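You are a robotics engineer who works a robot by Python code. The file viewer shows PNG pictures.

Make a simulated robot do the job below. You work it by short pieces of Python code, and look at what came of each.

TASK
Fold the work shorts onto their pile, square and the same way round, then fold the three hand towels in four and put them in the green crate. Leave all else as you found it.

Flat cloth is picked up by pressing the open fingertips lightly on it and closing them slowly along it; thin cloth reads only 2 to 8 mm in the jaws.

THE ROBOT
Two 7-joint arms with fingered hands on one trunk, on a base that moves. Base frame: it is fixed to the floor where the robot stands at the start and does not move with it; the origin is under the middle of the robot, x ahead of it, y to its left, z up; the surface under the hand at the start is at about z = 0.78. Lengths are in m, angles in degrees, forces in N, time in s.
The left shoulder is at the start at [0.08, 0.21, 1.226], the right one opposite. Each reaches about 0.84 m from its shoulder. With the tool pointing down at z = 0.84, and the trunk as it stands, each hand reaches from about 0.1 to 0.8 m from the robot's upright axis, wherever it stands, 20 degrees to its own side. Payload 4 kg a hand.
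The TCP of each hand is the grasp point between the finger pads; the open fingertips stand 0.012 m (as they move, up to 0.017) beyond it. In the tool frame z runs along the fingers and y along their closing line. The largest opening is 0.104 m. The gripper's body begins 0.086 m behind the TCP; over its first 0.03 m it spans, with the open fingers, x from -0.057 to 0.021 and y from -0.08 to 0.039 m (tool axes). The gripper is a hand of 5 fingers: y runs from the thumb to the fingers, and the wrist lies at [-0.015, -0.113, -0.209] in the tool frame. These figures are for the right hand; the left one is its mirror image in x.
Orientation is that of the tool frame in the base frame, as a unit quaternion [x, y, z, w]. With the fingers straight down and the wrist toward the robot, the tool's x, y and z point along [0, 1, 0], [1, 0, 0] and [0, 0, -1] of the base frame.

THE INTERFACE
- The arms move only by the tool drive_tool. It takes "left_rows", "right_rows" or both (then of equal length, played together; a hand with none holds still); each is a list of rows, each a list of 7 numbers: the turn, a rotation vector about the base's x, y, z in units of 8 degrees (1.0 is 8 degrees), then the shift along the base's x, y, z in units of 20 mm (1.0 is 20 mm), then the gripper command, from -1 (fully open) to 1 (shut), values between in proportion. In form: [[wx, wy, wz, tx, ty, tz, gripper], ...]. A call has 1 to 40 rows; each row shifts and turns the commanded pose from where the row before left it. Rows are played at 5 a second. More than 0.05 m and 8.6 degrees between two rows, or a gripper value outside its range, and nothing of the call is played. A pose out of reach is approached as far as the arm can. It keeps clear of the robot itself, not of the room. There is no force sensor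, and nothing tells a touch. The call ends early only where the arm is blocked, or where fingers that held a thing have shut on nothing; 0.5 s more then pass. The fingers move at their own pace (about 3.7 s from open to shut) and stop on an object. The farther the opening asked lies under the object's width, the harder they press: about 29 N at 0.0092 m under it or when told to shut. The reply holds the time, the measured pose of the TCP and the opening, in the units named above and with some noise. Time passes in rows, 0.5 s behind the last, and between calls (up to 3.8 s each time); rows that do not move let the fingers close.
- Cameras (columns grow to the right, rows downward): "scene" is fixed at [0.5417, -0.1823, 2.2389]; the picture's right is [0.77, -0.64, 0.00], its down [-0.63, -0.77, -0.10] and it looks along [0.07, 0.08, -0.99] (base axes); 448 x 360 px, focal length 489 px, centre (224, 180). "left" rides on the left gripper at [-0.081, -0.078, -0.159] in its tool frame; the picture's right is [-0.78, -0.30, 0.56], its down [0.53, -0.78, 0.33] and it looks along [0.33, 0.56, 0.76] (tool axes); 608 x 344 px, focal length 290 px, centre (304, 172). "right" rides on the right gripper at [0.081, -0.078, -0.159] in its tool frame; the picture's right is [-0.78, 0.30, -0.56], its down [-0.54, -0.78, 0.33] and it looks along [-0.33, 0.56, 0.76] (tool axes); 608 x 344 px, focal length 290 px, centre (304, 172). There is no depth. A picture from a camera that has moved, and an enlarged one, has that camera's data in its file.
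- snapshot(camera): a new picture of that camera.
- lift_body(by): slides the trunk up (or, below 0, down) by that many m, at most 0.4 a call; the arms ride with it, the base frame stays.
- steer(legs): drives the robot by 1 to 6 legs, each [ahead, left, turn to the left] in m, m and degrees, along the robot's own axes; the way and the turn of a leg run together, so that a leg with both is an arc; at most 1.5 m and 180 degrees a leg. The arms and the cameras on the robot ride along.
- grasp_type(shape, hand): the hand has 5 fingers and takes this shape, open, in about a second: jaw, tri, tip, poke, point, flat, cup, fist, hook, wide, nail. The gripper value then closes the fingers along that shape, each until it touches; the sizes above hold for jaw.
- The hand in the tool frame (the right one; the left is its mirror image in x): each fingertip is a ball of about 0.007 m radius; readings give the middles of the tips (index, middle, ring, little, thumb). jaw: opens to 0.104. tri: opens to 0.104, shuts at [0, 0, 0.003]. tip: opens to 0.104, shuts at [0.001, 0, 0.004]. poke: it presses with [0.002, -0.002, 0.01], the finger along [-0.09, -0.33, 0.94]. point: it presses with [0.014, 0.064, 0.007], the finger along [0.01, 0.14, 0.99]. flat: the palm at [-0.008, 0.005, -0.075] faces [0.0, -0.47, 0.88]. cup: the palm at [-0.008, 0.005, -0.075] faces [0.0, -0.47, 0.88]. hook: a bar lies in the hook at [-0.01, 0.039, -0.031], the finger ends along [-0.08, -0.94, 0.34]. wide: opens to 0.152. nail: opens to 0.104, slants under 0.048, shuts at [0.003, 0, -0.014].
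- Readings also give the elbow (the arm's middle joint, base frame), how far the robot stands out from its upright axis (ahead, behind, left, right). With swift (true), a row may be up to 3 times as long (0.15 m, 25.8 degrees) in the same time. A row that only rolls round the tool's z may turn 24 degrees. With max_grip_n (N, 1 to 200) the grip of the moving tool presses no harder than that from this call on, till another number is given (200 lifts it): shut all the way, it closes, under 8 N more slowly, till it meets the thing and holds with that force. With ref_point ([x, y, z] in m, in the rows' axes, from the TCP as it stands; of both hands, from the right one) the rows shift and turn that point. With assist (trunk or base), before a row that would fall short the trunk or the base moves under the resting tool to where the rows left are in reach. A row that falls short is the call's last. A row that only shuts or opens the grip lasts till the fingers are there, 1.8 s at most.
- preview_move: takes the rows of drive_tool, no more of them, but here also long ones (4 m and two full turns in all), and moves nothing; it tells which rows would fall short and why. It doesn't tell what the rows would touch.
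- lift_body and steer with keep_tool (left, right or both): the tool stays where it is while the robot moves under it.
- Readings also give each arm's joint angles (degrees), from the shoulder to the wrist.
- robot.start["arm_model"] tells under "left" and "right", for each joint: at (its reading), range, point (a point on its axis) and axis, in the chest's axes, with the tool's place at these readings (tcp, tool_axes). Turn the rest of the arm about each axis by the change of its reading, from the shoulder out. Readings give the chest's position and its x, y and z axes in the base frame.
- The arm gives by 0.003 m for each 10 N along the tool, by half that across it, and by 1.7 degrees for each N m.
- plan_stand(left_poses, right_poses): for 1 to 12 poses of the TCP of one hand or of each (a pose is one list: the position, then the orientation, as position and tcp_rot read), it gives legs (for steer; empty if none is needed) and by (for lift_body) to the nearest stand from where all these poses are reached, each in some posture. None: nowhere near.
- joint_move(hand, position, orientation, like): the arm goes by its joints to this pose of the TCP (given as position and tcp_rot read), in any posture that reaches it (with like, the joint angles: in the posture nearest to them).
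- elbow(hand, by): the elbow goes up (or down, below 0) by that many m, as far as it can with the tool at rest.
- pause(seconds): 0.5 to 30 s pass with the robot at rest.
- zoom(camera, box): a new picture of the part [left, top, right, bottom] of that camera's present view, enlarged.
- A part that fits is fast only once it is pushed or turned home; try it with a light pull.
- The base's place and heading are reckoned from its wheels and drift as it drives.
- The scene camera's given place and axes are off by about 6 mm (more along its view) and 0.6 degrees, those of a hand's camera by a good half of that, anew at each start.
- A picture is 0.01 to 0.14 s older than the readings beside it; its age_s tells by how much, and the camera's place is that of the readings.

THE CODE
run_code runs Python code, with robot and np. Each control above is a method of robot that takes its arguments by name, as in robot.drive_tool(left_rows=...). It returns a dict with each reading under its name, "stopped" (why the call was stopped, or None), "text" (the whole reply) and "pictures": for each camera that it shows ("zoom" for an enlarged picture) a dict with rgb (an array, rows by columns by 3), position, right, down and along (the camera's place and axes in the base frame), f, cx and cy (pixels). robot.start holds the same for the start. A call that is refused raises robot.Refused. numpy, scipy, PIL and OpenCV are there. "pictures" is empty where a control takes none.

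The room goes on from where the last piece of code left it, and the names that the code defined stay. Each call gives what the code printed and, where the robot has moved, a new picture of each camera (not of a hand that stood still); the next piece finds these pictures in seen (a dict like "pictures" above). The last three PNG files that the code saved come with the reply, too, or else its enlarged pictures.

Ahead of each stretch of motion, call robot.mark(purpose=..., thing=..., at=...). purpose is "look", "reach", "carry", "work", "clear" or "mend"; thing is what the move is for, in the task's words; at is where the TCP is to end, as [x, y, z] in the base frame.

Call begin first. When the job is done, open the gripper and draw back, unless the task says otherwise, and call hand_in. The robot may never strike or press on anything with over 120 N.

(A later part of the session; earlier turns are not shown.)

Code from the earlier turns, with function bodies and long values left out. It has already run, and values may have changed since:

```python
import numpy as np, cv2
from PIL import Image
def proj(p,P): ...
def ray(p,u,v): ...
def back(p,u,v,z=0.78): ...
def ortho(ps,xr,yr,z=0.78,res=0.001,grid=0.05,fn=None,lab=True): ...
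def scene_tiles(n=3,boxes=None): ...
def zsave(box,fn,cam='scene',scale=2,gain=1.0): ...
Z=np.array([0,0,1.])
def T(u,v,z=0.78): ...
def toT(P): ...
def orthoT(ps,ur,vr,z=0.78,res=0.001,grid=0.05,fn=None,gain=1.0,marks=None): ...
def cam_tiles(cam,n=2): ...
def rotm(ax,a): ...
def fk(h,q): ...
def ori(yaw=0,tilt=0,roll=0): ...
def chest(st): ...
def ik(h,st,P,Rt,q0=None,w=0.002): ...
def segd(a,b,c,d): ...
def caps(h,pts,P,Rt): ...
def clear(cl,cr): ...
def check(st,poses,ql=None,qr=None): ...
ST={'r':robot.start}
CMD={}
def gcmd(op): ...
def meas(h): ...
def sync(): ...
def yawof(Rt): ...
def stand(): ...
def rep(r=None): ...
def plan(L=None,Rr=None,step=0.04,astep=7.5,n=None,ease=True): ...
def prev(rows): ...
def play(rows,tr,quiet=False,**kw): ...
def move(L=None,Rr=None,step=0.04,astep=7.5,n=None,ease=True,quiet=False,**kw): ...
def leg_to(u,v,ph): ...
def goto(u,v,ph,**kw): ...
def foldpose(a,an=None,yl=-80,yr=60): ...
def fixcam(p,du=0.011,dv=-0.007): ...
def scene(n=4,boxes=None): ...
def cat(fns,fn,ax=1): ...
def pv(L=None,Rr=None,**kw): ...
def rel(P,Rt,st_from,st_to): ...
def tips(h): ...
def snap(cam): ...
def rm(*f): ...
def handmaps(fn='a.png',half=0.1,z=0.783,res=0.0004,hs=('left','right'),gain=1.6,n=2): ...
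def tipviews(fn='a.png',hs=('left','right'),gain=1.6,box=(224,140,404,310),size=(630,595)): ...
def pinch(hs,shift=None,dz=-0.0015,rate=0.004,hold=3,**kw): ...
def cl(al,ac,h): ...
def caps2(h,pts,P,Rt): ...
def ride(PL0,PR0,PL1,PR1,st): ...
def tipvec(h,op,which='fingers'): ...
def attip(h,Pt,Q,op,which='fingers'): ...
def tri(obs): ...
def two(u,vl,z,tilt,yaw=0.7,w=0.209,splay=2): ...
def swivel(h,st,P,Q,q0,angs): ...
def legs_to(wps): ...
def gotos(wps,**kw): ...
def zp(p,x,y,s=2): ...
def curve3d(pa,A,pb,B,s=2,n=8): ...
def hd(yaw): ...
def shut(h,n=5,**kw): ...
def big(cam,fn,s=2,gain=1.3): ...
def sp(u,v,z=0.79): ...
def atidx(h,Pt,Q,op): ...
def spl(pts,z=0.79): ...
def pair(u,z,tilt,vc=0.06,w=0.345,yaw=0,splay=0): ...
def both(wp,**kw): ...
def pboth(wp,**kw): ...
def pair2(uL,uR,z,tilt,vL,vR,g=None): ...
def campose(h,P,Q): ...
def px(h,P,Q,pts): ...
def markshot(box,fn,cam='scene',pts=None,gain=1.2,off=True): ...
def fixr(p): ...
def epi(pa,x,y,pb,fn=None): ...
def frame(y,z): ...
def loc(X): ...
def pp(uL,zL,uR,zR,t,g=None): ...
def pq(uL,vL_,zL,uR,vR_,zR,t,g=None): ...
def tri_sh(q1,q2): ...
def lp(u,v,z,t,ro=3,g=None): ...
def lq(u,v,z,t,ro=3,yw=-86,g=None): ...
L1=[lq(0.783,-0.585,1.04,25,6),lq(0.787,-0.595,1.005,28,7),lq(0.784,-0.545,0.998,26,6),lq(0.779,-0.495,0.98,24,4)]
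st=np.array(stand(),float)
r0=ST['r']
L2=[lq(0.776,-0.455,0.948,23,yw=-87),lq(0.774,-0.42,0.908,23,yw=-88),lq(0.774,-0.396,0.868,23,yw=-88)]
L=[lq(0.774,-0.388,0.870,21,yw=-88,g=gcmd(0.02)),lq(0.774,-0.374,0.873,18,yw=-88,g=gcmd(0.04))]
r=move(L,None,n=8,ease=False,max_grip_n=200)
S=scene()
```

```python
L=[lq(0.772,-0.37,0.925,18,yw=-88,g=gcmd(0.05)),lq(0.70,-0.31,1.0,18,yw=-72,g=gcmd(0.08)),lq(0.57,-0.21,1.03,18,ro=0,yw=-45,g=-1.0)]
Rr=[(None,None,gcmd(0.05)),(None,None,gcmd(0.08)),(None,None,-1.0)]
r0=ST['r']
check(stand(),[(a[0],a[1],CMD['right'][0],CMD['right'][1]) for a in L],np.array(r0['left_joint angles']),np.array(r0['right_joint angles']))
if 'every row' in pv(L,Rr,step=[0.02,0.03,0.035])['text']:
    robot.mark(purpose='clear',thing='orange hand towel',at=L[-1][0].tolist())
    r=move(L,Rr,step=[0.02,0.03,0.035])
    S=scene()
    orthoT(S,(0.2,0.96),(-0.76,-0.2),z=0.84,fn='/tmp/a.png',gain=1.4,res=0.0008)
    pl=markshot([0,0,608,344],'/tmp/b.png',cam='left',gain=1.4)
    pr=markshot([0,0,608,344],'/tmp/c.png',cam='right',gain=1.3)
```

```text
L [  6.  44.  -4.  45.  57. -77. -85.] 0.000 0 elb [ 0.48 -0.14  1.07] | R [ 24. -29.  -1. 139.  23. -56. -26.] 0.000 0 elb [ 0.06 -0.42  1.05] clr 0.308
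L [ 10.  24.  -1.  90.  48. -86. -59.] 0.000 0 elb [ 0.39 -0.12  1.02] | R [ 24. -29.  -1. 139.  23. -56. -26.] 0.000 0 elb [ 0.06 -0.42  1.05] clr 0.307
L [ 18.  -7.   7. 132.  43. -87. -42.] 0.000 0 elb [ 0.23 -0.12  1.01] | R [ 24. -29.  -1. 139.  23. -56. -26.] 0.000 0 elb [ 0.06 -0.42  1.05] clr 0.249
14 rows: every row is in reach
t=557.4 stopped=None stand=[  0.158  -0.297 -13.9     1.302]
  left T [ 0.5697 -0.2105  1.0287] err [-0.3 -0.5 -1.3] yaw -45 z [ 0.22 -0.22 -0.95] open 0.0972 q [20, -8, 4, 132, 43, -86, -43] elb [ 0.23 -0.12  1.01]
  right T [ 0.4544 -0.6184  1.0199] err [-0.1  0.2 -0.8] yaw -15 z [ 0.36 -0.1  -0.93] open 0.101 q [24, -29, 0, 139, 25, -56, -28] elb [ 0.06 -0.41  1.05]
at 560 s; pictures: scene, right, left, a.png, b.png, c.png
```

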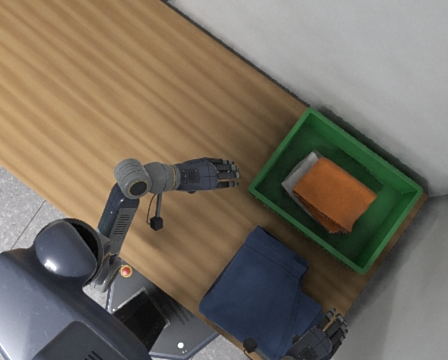

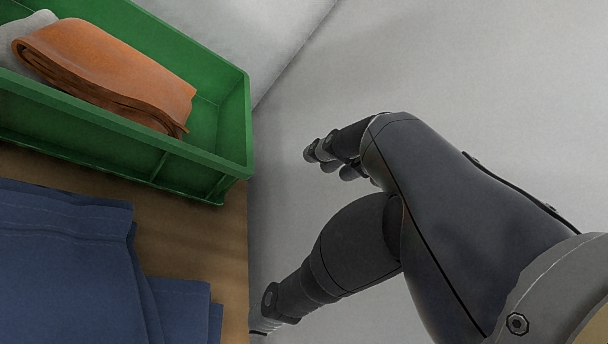

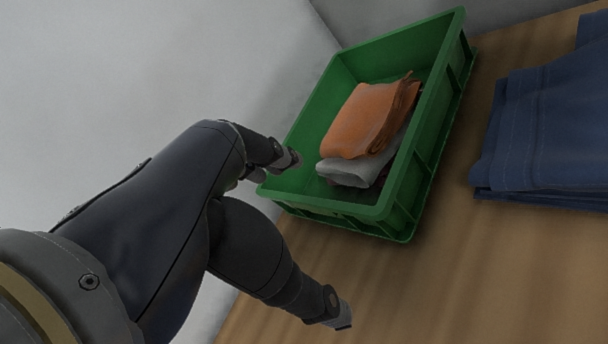

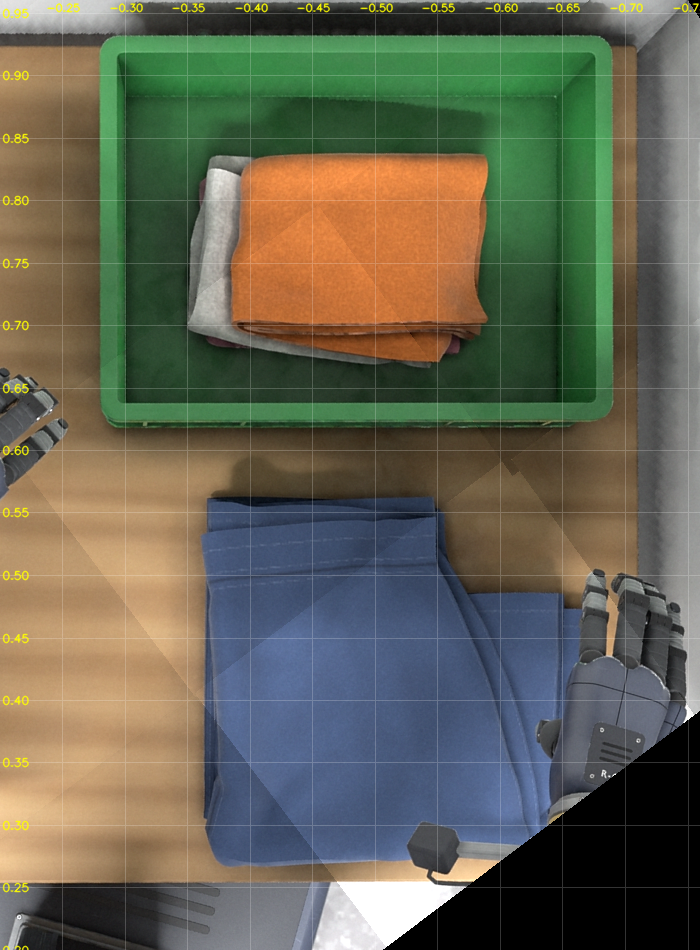

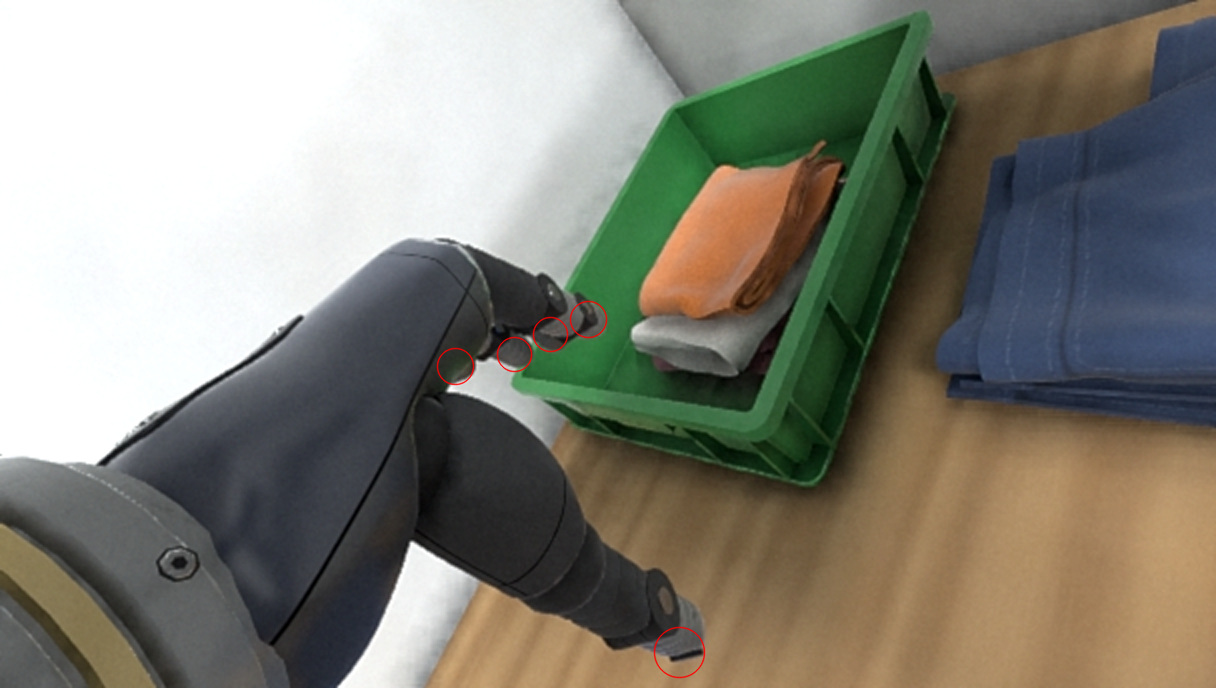

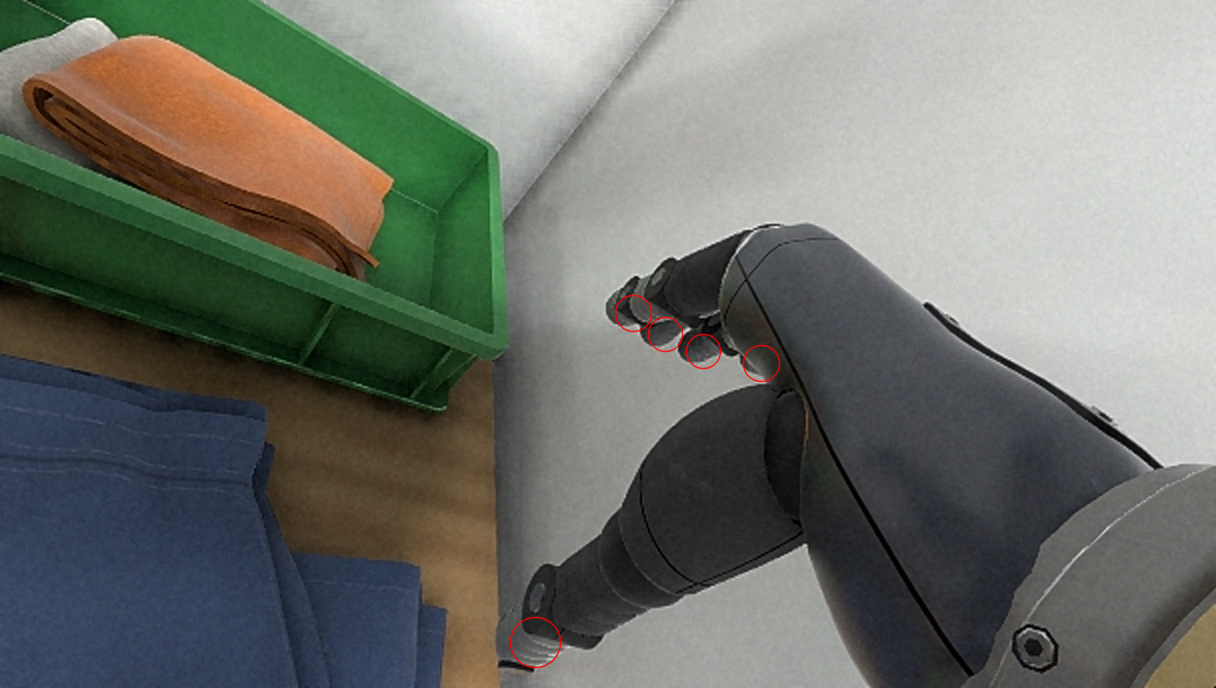

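```python
a=robot.start['pictures']['scene']['rgb']; b=robot.snapshot(camera='scene')['pictures']['scene']['rgb']
Image.fromarray(cv2.resize(np.hstack([a,b]),None,fx=1.6,fy=1.6,interpolation=cv2.INTER_CUBIC)).save('/tmp/a.png')
def gm(x):
    x=x.astype(int); m=(x[...,1]>x[...,0]+25)&(x[...,1]>x[...,2]+10); ys,xs=np.nonzero(m[90:290,230:440]); return xs.min(),xs.max(),ys.min(),ys.max()
print(gm(a),gm(b))
print('orange fold top',tri([(pl,735/2,302/2),(fixr(pr),27/2,82/2)]))
markshot([300,50,440,210],'/tmp/b.png',cam='left',gain=1.8)
```

```text
(np.int64(20), np.int64(192), np.int64(18), np.int64(183)) (np.int64(20), np.int64(191), np.int64(18), np.int64(182))
orange fold top (array([ 0.70028534, -0.38202751,  0.87429688]), [0.0016, 0.0016])
at 562 s; pictures: a.png, b.png
```

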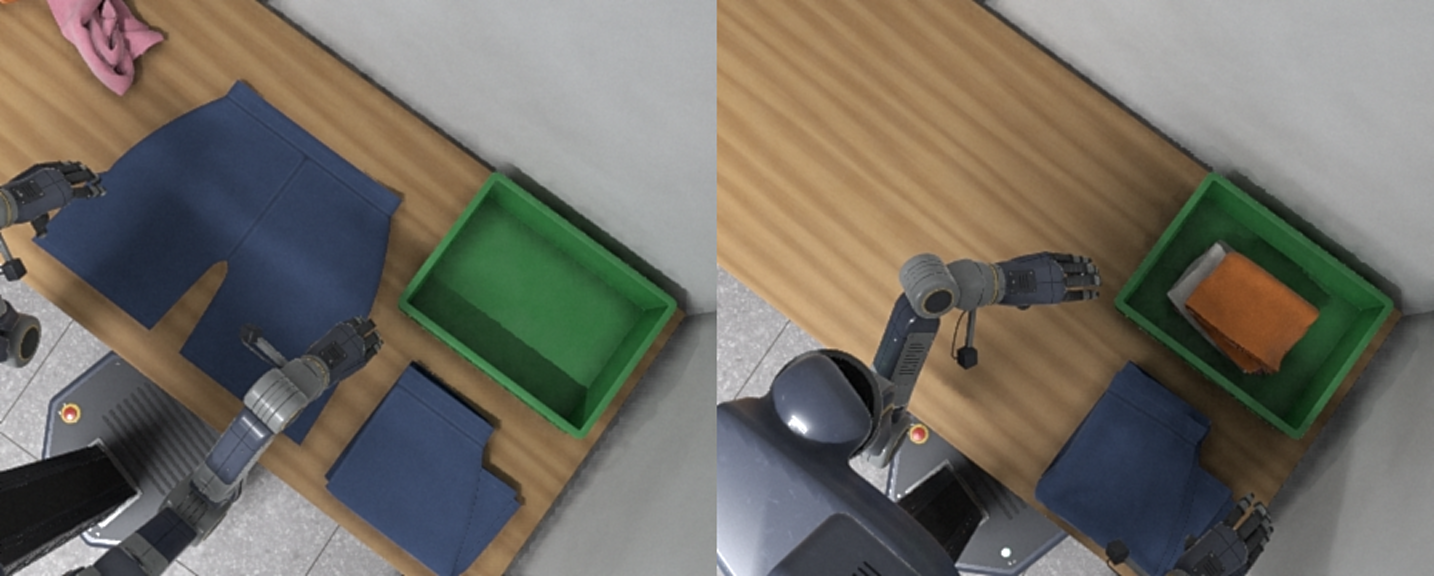

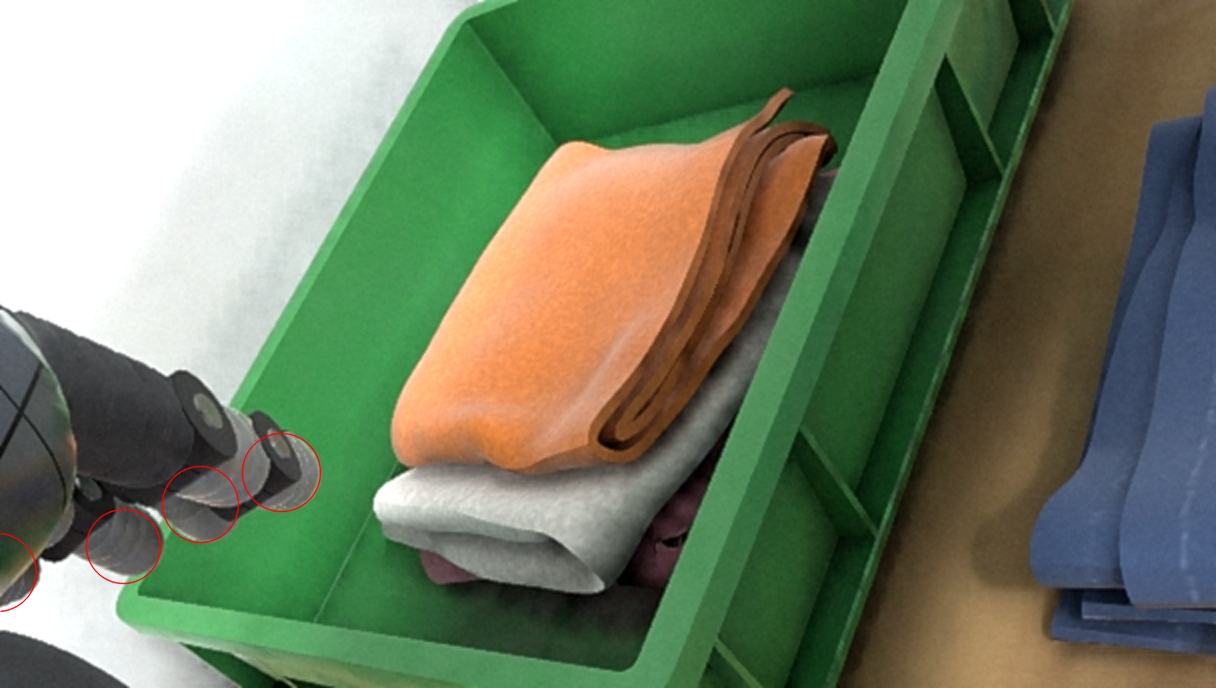

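Request:
hand_in()

```text
Handed in.
```

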